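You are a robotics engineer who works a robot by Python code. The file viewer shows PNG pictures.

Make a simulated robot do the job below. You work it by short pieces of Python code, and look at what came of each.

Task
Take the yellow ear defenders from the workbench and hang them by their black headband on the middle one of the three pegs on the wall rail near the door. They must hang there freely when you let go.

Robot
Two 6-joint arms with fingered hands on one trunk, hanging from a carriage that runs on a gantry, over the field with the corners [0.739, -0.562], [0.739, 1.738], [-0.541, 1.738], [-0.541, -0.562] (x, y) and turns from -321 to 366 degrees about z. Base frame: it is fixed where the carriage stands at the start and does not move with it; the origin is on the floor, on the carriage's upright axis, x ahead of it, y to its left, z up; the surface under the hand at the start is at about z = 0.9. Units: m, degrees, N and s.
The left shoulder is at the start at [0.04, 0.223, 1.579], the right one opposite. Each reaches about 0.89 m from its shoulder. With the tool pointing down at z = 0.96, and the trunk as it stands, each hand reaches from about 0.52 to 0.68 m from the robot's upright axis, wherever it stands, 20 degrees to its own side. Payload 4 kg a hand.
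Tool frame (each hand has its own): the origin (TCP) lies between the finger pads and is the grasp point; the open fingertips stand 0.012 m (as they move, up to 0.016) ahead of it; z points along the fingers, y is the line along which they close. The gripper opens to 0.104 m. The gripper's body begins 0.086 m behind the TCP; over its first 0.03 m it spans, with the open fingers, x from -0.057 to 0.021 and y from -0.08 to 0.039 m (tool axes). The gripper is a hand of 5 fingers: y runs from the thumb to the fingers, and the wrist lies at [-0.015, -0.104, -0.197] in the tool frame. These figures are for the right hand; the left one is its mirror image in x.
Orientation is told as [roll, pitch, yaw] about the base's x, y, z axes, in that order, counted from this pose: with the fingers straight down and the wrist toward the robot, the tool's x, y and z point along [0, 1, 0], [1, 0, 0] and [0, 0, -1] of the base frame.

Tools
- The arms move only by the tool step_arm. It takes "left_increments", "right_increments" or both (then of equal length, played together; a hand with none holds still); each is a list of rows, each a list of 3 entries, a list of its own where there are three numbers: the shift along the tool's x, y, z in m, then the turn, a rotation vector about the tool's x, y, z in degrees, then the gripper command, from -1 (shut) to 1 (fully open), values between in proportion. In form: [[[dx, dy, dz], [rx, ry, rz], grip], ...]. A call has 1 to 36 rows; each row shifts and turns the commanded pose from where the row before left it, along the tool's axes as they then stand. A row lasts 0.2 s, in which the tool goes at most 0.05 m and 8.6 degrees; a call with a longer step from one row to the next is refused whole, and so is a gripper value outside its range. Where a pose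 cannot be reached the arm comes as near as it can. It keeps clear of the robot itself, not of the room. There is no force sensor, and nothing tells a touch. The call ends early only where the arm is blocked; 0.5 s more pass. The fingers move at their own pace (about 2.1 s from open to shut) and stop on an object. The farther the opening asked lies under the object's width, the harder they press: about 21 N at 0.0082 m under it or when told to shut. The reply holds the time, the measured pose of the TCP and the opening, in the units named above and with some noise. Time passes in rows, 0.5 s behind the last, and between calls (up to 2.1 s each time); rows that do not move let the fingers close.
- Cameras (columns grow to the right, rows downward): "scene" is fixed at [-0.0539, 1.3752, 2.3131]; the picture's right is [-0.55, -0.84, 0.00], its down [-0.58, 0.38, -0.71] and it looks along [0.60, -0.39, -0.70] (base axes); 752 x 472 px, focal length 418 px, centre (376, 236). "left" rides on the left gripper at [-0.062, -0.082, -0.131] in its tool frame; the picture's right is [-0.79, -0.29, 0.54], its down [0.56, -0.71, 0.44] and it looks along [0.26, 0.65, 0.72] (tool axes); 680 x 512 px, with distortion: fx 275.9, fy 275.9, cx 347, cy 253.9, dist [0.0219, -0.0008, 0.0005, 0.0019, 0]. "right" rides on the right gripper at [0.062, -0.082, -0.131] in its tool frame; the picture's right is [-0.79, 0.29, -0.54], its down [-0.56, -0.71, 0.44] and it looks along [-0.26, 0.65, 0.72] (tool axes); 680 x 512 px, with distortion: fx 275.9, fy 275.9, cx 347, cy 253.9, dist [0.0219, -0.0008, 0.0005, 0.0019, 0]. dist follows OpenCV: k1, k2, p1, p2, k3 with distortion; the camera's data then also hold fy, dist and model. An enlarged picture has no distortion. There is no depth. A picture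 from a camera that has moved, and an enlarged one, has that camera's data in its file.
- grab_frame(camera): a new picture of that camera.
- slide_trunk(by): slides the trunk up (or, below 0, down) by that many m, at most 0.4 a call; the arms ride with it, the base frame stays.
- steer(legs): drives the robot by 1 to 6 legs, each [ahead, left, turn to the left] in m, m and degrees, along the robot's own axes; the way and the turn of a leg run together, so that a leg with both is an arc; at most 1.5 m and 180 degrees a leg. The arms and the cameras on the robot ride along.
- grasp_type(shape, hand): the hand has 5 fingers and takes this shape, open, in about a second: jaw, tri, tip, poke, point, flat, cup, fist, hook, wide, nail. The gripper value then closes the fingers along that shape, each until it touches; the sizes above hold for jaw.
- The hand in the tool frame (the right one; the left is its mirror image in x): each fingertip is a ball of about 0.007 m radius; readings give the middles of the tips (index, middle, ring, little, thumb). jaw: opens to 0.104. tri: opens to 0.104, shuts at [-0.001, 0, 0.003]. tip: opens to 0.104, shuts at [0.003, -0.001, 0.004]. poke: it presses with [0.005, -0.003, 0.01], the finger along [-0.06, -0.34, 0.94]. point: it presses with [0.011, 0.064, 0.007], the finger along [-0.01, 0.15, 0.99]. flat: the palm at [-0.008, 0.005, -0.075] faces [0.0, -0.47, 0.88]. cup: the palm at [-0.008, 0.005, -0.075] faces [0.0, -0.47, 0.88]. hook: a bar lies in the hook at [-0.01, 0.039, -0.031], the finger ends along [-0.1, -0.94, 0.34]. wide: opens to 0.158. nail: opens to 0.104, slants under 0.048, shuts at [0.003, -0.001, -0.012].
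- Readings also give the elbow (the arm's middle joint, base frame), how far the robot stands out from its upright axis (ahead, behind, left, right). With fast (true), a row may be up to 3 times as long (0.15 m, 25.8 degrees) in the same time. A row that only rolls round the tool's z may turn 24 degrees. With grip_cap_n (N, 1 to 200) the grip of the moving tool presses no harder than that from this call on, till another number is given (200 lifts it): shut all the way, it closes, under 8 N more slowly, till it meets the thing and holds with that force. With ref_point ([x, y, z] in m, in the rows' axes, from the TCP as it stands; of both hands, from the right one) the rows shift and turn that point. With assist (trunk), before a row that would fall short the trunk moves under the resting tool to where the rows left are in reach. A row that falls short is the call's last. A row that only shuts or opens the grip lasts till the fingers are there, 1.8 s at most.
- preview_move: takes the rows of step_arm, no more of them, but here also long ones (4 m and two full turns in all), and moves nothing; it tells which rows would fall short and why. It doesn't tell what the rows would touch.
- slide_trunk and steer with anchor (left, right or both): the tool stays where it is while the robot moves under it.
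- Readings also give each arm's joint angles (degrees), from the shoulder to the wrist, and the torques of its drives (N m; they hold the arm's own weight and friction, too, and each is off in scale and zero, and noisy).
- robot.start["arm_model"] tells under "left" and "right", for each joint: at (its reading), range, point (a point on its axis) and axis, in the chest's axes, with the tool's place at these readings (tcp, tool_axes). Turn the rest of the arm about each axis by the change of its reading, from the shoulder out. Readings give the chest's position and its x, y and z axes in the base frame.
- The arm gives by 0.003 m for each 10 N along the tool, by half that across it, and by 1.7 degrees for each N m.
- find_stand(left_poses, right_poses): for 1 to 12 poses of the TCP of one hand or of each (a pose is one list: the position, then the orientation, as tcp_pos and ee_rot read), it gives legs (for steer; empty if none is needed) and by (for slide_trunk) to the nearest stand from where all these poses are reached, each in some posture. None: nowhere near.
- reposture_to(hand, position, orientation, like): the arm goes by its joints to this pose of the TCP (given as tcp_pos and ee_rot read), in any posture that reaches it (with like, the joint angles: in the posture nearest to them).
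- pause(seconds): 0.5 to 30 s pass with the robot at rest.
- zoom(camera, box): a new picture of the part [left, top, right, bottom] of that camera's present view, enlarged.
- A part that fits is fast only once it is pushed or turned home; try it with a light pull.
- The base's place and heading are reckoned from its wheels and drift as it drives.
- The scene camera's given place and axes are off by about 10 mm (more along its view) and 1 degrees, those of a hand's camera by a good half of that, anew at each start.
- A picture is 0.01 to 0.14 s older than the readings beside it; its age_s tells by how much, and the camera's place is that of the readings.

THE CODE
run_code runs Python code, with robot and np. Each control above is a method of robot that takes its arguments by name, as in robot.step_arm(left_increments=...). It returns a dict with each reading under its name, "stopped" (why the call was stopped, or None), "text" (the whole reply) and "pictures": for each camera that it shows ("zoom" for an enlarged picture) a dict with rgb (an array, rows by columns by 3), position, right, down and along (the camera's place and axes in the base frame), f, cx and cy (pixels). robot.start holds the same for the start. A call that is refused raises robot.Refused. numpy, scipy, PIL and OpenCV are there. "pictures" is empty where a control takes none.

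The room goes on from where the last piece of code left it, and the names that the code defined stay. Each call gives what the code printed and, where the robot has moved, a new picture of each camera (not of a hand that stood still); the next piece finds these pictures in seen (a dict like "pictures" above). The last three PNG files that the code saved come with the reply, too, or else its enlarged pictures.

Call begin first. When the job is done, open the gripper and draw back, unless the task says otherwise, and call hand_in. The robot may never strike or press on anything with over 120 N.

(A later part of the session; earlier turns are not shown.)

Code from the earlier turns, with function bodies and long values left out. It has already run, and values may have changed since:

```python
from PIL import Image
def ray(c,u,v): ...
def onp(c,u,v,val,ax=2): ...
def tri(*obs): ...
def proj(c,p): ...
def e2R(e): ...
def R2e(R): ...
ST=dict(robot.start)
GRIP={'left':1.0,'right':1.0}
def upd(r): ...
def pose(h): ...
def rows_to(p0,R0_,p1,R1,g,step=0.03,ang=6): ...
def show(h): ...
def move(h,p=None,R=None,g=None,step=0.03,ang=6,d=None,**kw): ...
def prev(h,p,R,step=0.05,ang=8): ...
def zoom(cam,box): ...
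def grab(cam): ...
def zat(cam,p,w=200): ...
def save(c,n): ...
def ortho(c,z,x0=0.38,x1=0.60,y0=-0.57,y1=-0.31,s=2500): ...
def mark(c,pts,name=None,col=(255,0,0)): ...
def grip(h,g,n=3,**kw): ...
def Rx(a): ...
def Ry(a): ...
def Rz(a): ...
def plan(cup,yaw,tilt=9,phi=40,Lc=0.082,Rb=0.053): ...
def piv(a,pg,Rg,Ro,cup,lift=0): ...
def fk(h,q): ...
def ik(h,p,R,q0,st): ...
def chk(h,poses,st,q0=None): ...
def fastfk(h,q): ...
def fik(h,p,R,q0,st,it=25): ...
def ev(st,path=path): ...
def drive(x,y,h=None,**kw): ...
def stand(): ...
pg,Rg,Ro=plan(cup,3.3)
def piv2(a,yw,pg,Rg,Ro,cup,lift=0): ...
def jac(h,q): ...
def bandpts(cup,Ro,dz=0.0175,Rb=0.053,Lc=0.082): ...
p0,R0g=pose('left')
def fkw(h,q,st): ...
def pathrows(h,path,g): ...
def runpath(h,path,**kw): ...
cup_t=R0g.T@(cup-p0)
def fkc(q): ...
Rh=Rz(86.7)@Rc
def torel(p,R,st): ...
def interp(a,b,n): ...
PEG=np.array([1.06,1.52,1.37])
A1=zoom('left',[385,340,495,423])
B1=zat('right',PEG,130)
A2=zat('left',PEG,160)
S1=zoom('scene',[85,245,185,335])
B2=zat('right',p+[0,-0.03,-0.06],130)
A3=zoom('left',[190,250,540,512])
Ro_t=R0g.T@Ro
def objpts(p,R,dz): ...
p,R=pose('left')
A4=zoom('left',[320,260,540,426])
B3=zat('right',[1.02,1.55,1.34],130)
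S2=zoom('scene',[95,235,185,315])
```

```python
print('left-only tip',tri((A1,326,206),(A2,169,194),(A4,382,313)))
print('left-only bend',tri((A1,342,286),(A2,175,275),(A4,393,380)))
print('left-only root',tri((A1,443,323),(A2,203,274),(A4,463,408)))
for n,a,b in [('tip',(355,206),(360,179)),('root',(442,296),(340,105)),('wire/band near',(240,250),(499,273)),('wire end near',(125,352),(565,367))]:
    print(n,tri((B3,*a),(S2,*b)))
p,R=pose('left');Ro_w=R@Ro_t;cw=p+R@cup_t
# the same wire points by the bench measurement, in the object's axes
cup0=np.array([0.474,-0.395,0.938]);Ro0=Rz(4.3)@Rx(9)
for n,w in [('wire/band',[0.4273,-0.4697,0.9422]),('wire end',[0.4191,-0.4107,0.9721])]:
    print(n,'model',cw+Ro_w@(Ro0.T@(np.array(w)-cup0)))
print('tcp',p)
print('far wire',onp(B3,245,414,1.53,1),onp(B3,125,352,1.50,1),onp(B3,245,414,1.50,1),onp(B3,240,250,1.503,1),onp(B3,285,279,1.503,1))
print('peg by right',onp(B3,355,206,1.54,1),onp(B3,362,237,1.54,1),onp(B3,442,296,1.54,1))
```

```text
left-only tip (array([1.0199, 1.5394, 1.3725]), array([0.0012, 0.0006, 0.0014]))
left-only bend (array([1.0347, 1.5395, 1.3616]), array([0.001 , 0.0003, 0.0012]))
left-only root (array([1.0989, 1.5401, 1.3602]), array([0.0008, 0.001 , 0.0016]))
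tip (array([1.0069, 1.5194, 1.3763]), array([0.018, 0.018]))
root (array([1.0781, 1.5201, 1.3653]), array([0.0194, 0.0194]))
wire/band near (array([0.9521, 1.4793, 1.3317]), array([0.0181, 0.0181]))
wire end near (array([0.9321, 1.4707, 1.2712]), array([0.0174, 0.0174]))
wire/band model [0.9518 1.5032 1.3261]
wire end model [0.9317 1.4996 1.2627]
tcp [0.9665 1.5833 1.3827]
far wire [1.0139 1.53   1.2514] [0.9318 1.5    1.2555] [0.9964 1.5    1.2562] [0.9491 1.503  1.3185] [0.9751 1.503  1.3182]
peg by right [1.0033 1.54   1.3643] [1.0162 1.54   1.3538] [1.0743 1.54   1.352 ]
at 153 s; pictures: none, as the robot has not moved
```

```python
def views(tag):
    a=zoom('left',[300,250,540,431]);b=zat('right',[1.04,1.55,1.33],130);s=zoom('scene',[95,225,185,305])
    save(a,'A');save(b,'B');save(s,'S');return a,b,s
move('left',[1.022,1.583,1.380],Rh,step=0.005,ang=2)
A5,B5,S5=views('5');print(ST['left_fingertips'])
```

```text
left [1.02   1.5824 1.3816] [-90.0, -50.3, 90.1] gap 0.0054 q [5.1, 42.9, 0.0, 85.0, 90.5, 41.4, -10.5] elbow [0.5081, 1.5056, 1.352] stopped None
[[-0.0061, 0.0087, 0.0032], [0.0095, 0.0095, 0.0036], [0.0256, 0.0067, 0.0005], [0.0444, 0.0064, -0.012], [0.0001, -0.0096, 0.0029]]
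at 158 s; pictures: scene, left, A.png, B.png, S.png
```

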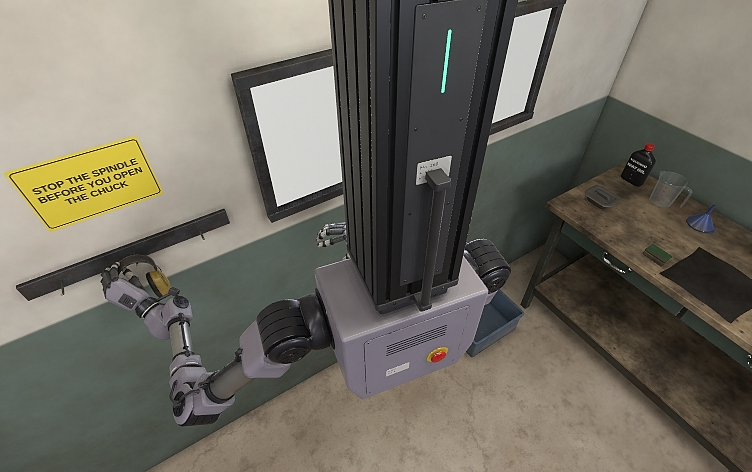

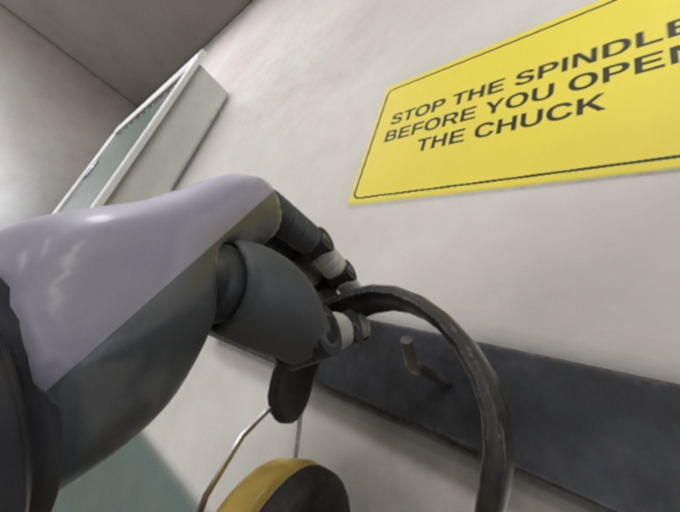

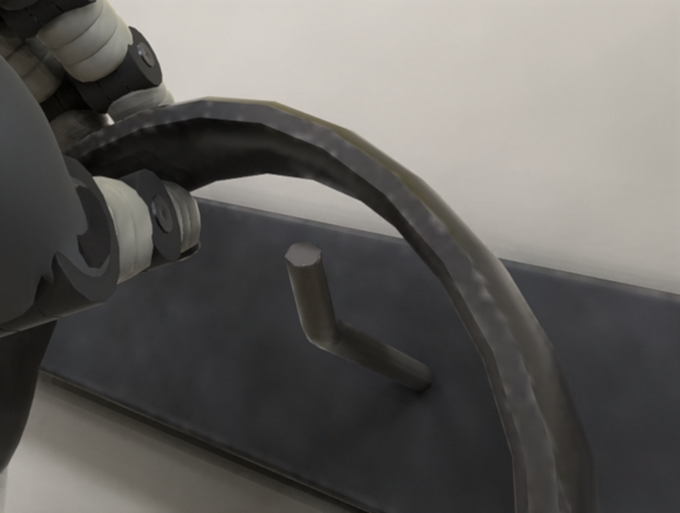

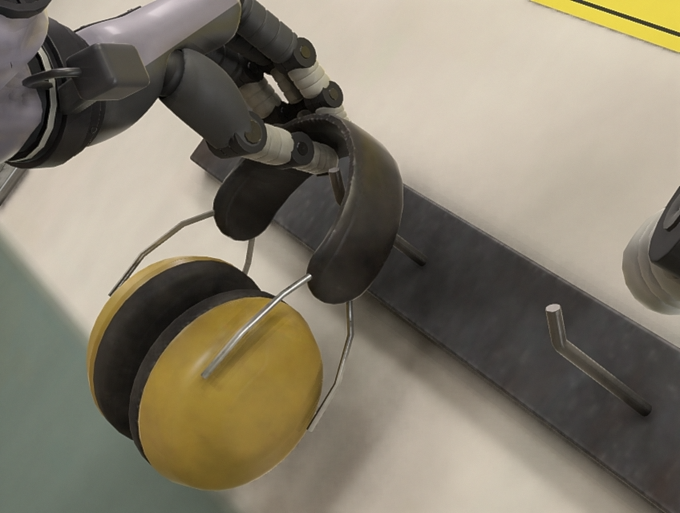

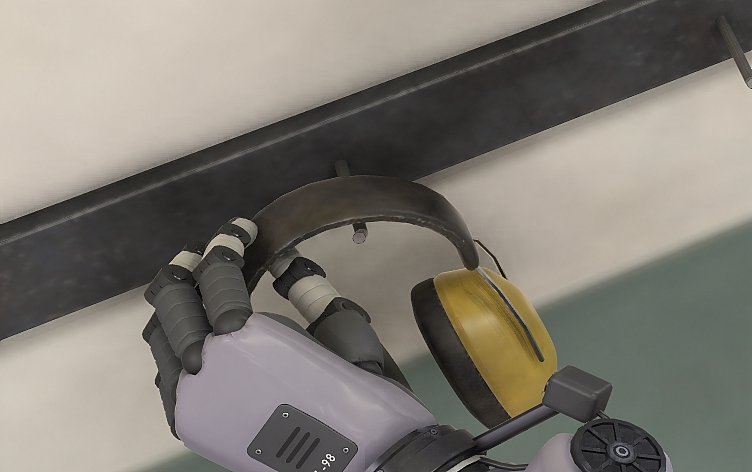

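```python
print('tip',tri((A1,326,206),(A2,169,194),(A4,382,313),(A5,303,254)),tri((A2,169,194),(A4,382,313),(A5,303,254)))
print('bend',tri((A2,175,275),(A4,393,380),(A5,321,333)))
print('root',tri((A2,203,274),(A4,463,408),(A5,420,377)))
move('left',[1.051,1.581,1.378],Rh,step=0.004,ang=2)
A6,B6,S6=views('6');print(ST['left_fingertips'])
```

```text
tip (array([1.0163, 1.5388, 1.3725]), array([0.0017, 0.0008, 0.001 , 0.0007])) (array([1.0151, 1.5391, 1.3726]), array([0.0007, 0.0007, 0.0001]))
bend (array([1.0287, 1.5389, 1.362 ]), array([0.0003, 0.0004, 0.0001]))
root (array([1.0908, 1.5394, 1.3607]), array([0.0011, 0.0014, 0.0003]))
left [1.0518 1.5805 1.3775] [-90.0, -50.3, 90.2] gap 0.0054 q [13.1, 38.1, 0.0, 76.4, 81.4, 37.3, -6.1] elbow [0.5383, 1.4763, 1.3456] stopped None
[[-0.0061, 0.0087, 0.0032], [0.0095, 0.0095, 0.0036], [0.0256, 0.0067, 0.0005], [0.0444, 0.0064, -0.012], [0.0001, -0.0096, 0.0029]]
at 163 s; pictures: scene, left, A.png, B.png, S.png
```

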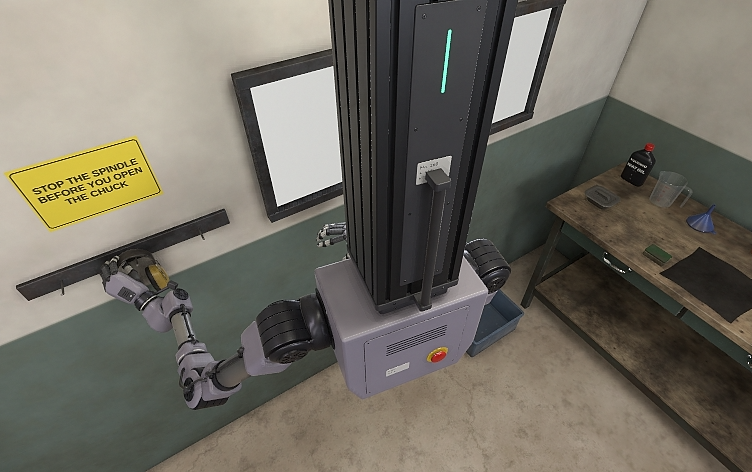

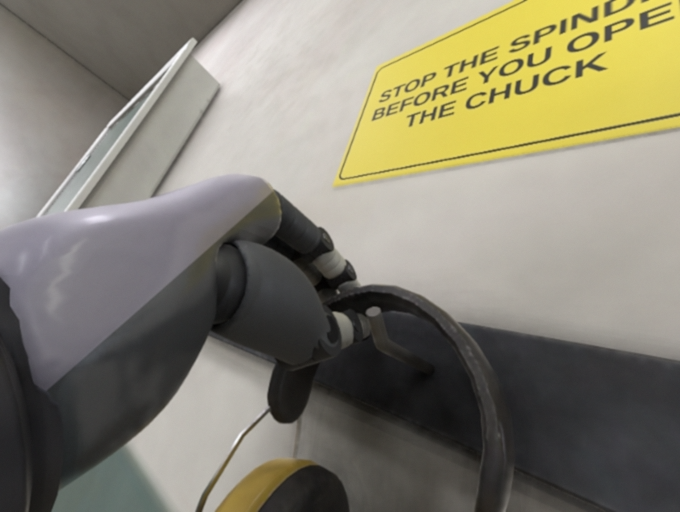

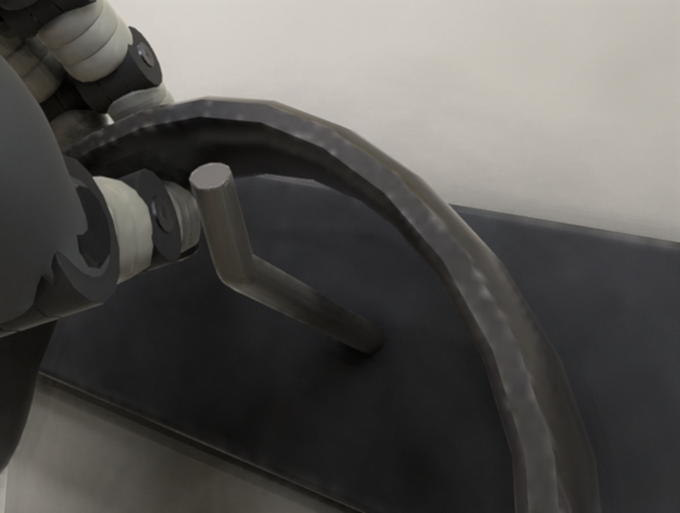

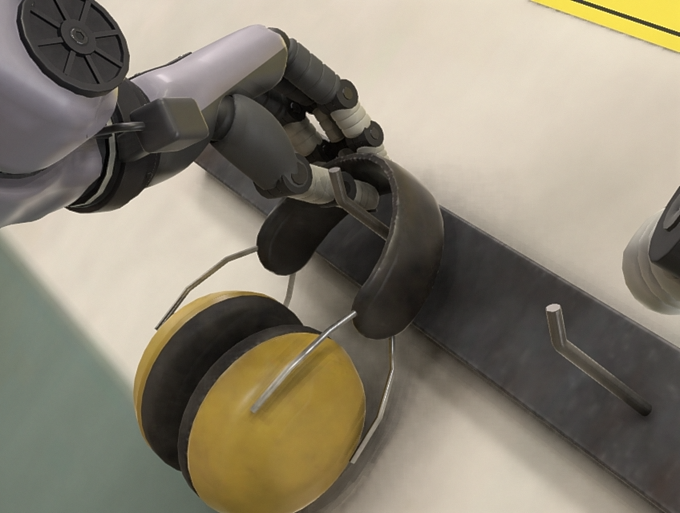

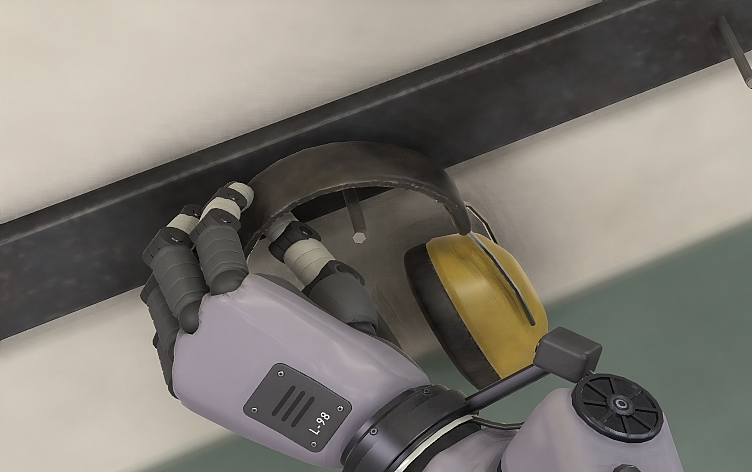

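```python
move('left',[1.053,1.576,1.366],Rh,step=0.003,ang=2)
move('left',[1.053,1.570,1.361],Rh,step=0.002,ang=2)
A7,B7,S7=views('7');print(ST['left_fingertips'],ST['left_joint torques'])
```

```text
left [1.0526 1.5753 1.3655] [-89.9, -50.3, 90.2] gap 0.0056 q [13.8, 36.1, 0.0, 74.0, 77.1, 37.6, -3.2] elbow [0.5458, 1.4652, 1.3366] stopped None
left [1.0527 1.5703 1.3604] [-89.2, -50.7, 89.1] gap 0.0056 q [13.7, 35.6, 0.0, 74.1, 76.3, 37.2, -3.1] elbow [0.5426, 1.4626, 1.3376] stopped None
[[-0.0061, 0.0087, 0.0032], [0.0095, 0.0095, 0.0036], [0.0256, 0.0067, 0.0005], [0.0444, 0.0064, -0.012], [0.0001, -0.0096, 0.0029]] [17.79, 10.64, -0.13, 6.69, -1.13, 1.03, 0.09]
at 168 s; pictures: scene, left, A.png, B.png, S.png
```

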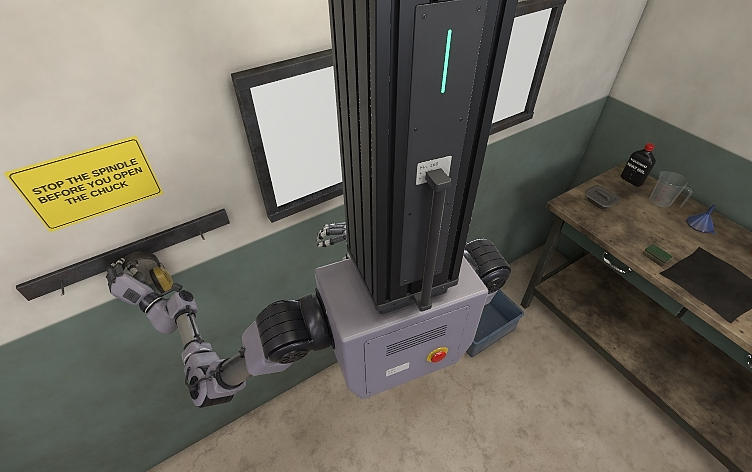

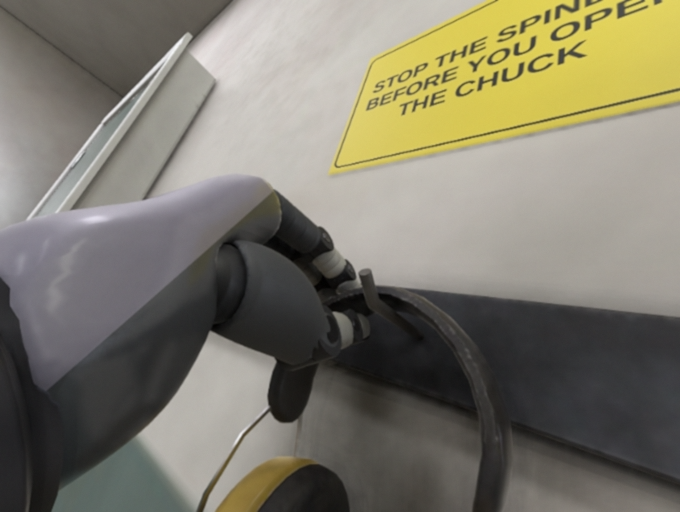

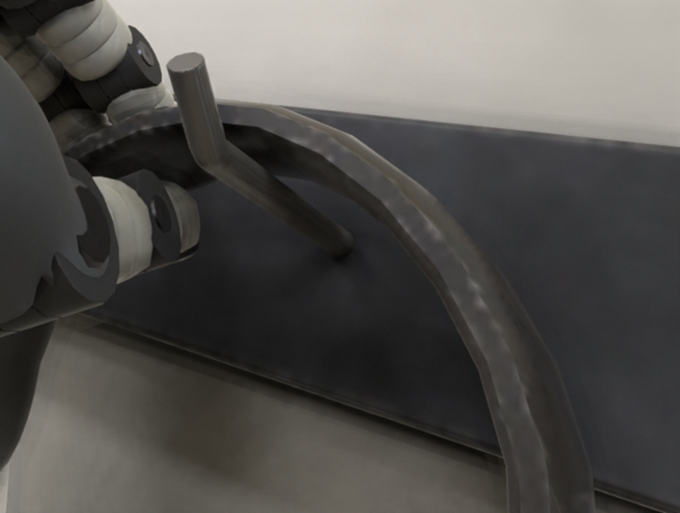

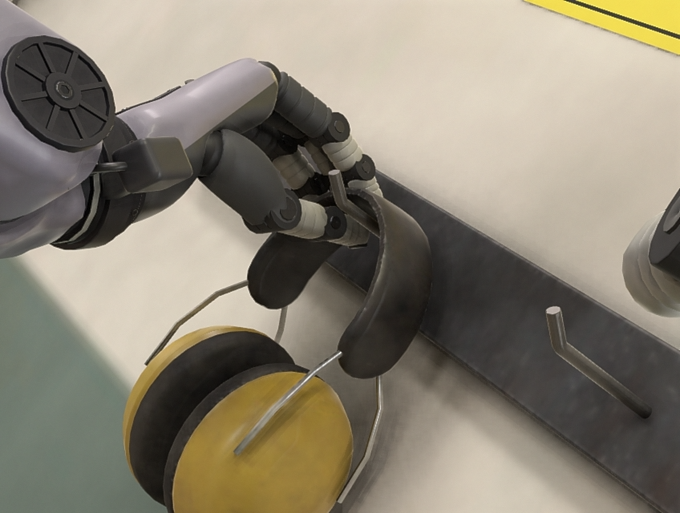

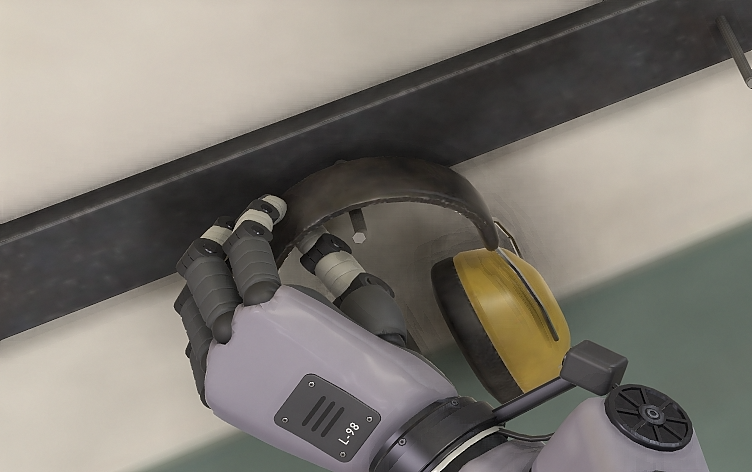

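```python
upd(robot.step_arm(left_increments=[[(pose('left')[1].T@np.array([0,-0.0003,-0.0006])).tolist(),[0,0,0],-1]]*2))
rows=[[[0,0,0],[0,0,0],float(g)] for g in np.linspace(-0.92,-0.35,12)]
GRIP['left']=-0.35
upd(robot.step_arm(left_increments=rows))
upd(robot.pause(seconds=1.5));show('left');print(ST['left_fingertips'])
A8,B8,S8=views('8')
```

```text
left [1.053  1.5695 1.3609] [-89.3, -50.5, 89.1] gap 0.0333 q [13.8, 35.4, 0.0, 73.9, 76.1, 37.2, -3.0] elbow [0.5422, 1.4612, 1.3355] stopped None
[[-0.009, 0.0244, 0.0037], [0.0101, 0.0237, 0.0042], [0.0283, 0.0249, -0.0001], [0.0485, 0.0241, -0.0113], [0.0005, -0.0251, 0.0026]]
at 176 s; pictures: scene, left, A.png, B.png, S.png
```

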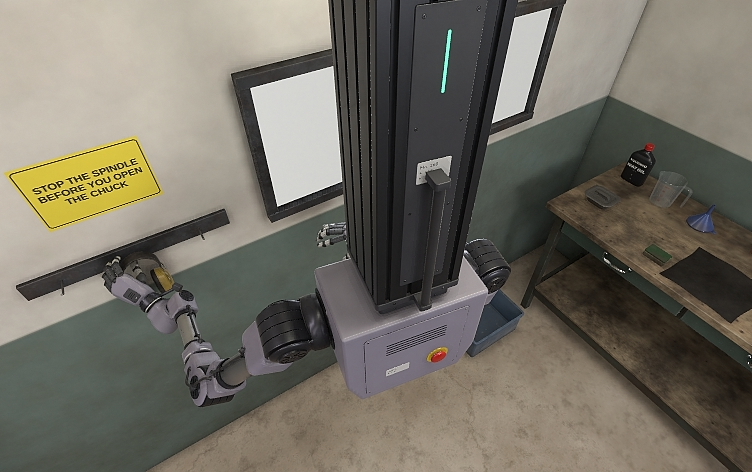

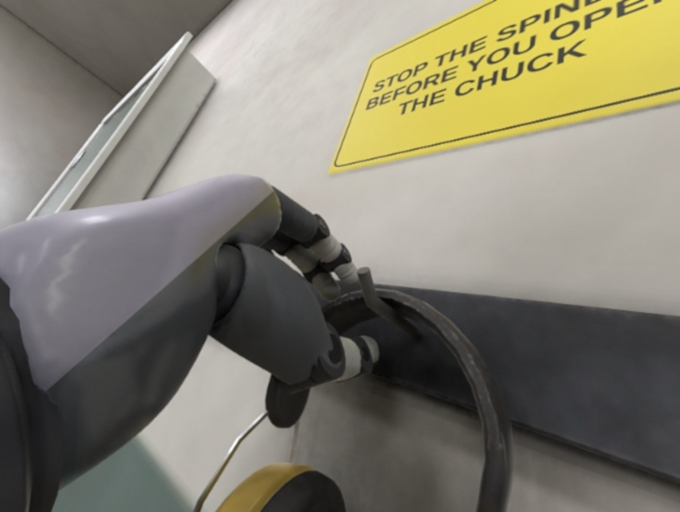

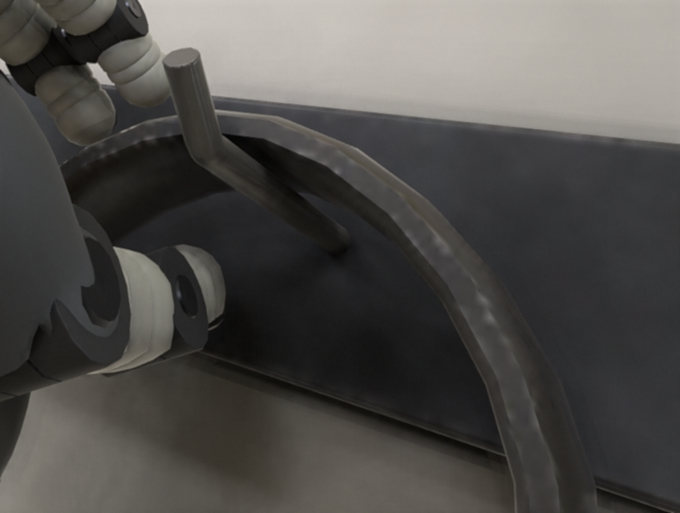

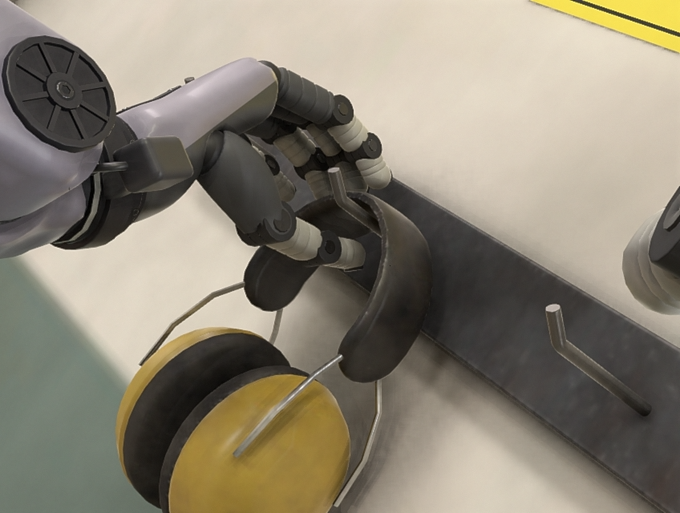

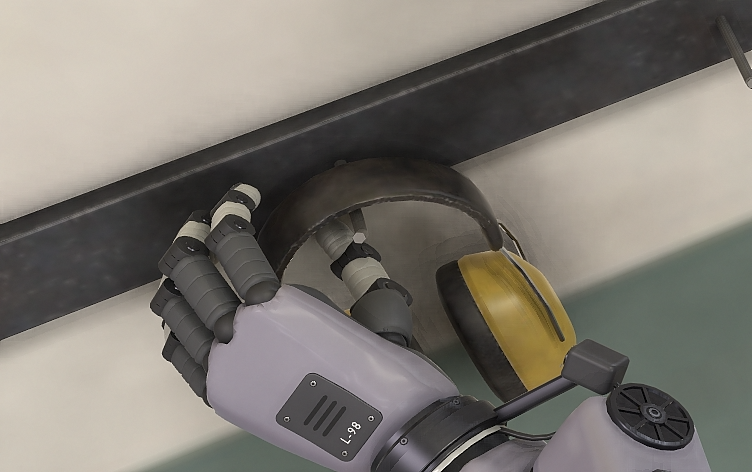

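```python
move('left',d=[-0.06,0.002,-0.001],step=0.005)
move('left',d=[-0.12,0,0],step=0.015)
grip('left',1,3)
upd(robot.pause(seconds=4))
b1=zat('right',[1.05,1.54,1.28],150)
upd(robot.pause(seconds=3))
b2=zat('right',[1.05,1.54,1.28],150)
Image.fromarray(np.hstack([b1['rgb'],b2['rgb']])).save('B.png')
save(zoom('scene',[0,190,250,347]),'S')
save(zoom('scene',[560,130,752,300]),'T')
```

```text
left [0.9936 1.572  1.3589] [-89.3, -50.5, 89.1] gap 0.0333 q [-0.8, 42.8, 0.0, 88.7, 89.9, 44.7, -9.7] elbow [0.4797, 1.5093, 1.3473] stopped None
left [0.8729 1.5709 1.3592] [-89.2, -50.5, 89.1] gap 0.0333 q [-30.3, 59.9, 0.0, 109.0, 102.2, 69.9, -8.2] elbow [0.4075, 1.5894, 1.4357] stopped None
left [0.8731 1.5712 1.3592] [-89.3, -50.6, 89.0] gap 0.0969 q [-30.2, 59.8, 0.0, 108.9, 102.0, 69.8, -8.2] elbow [0.4086, 1.5878, 1.4343] stopped None
[[-0.0109, 0.0576, 0.0032], [0.0098, 0.0583, 0.0043], [0.0306, 0.0583, 0.001], [0.0543, 0.0548, -0.0181], [-0.0004, -0.0584, 0.0016]]
at 198 s; pictures: scene, left, B.png, S.png, T.png
```

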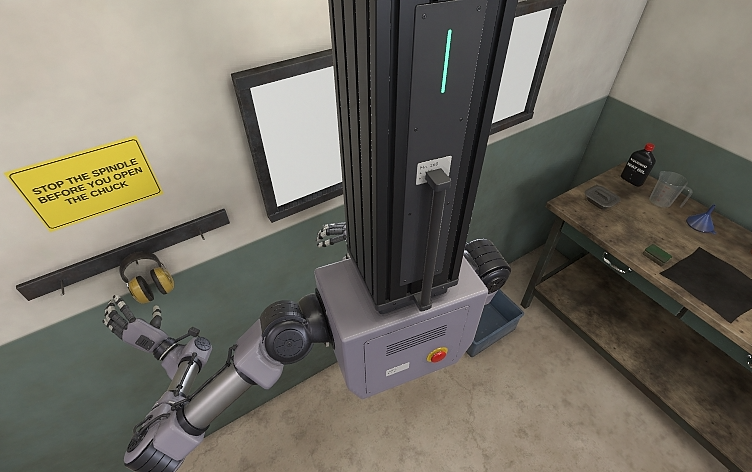

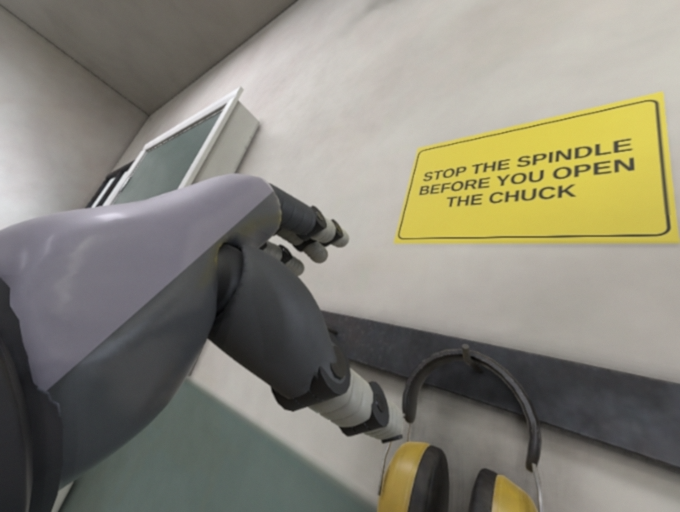

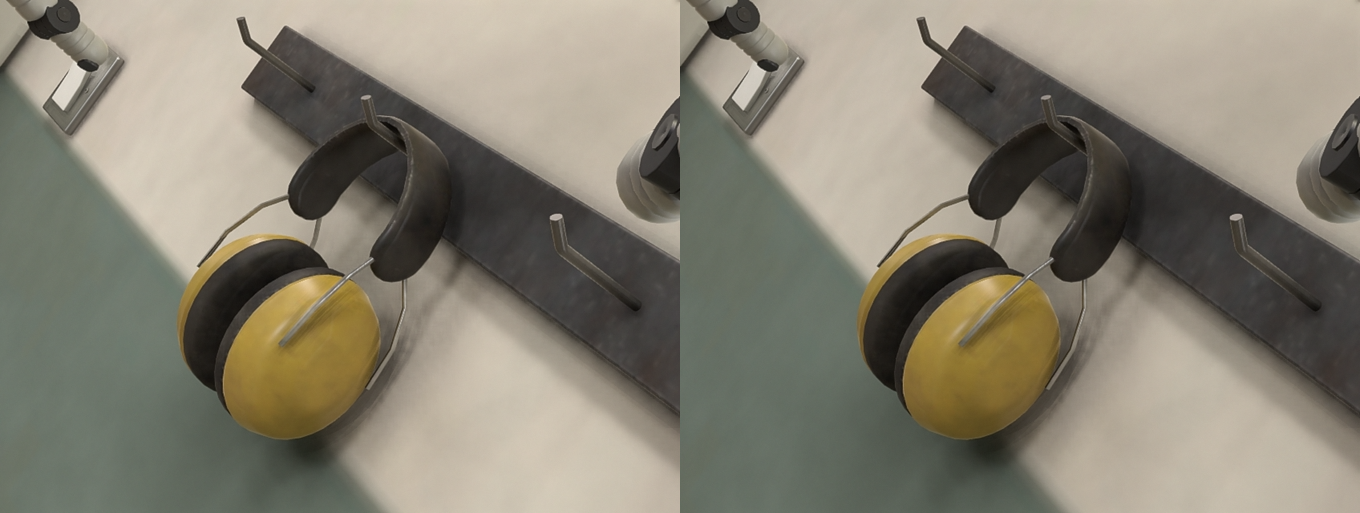

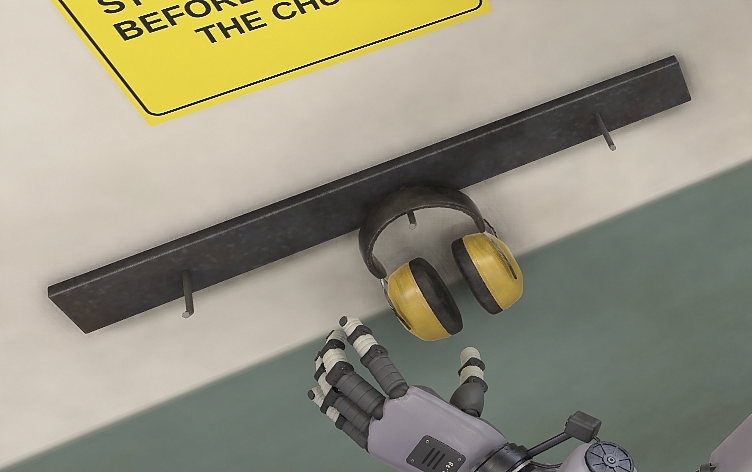

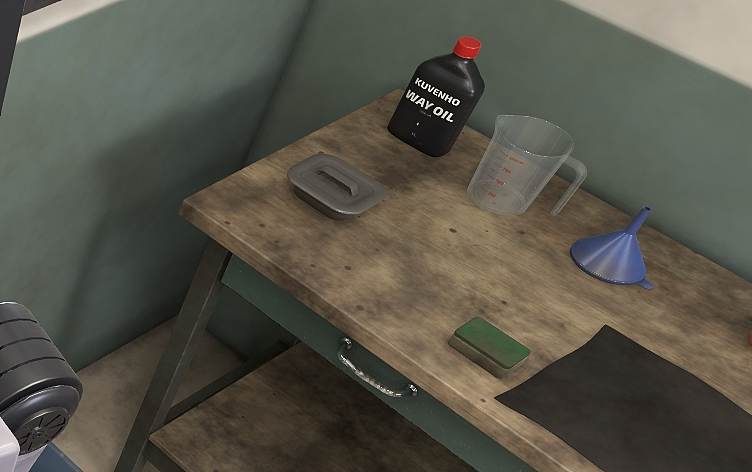

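```python
drive(0.0,0.35,-140)
upd(robot.pause(seconds=2))
save(zoom('scene',[70,215,210,315]),'S')
```

```text
robot [0.0046, 0.3422, -141.8] [0.0051, 0.3451, 1.6005] None
at 212 s; pictures: scene, right, left, S.png
```

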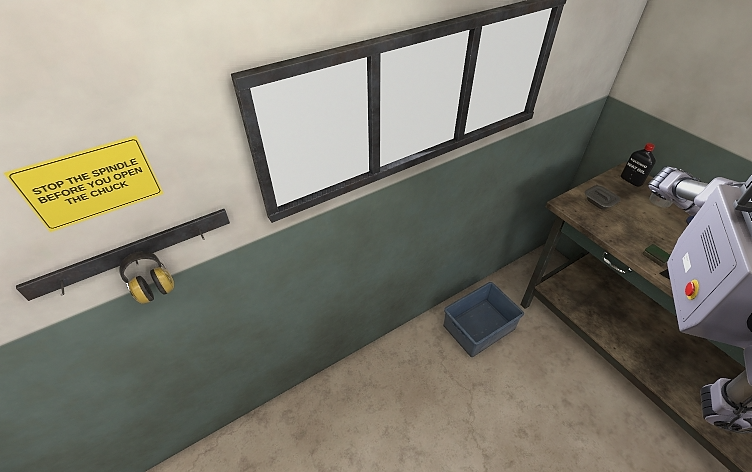

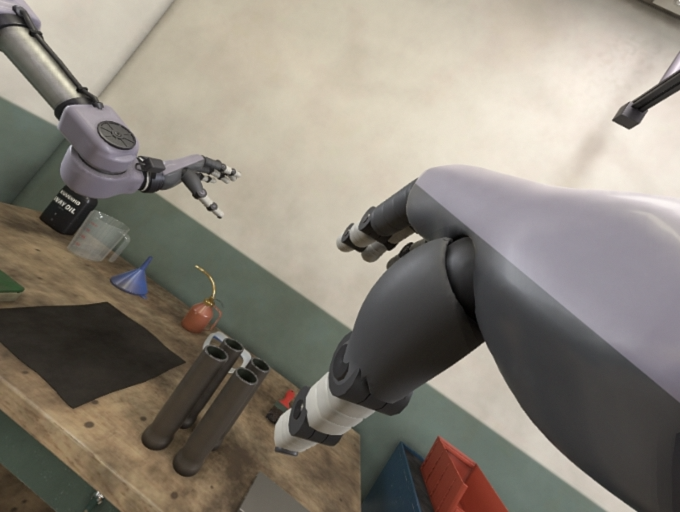

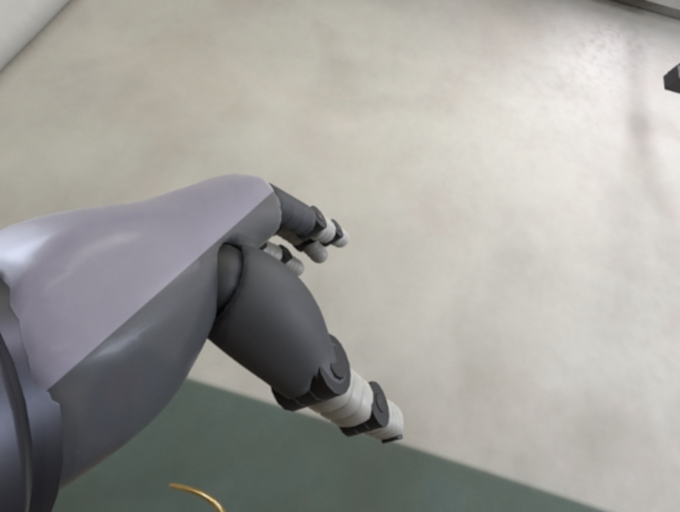

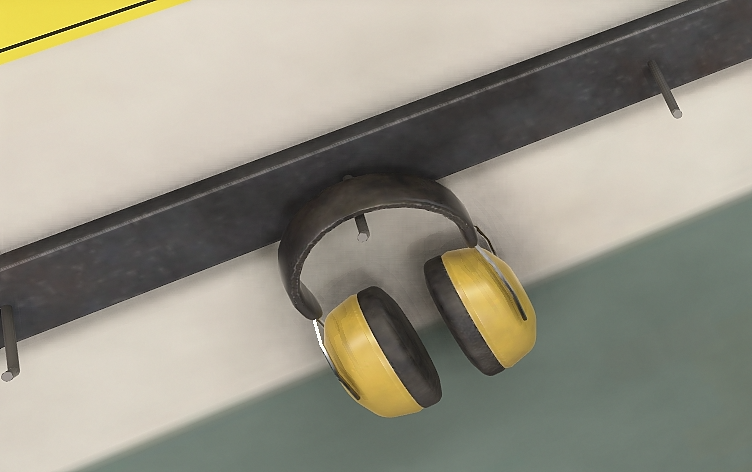

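Request:
hand_in()

```text
Handed in.
```

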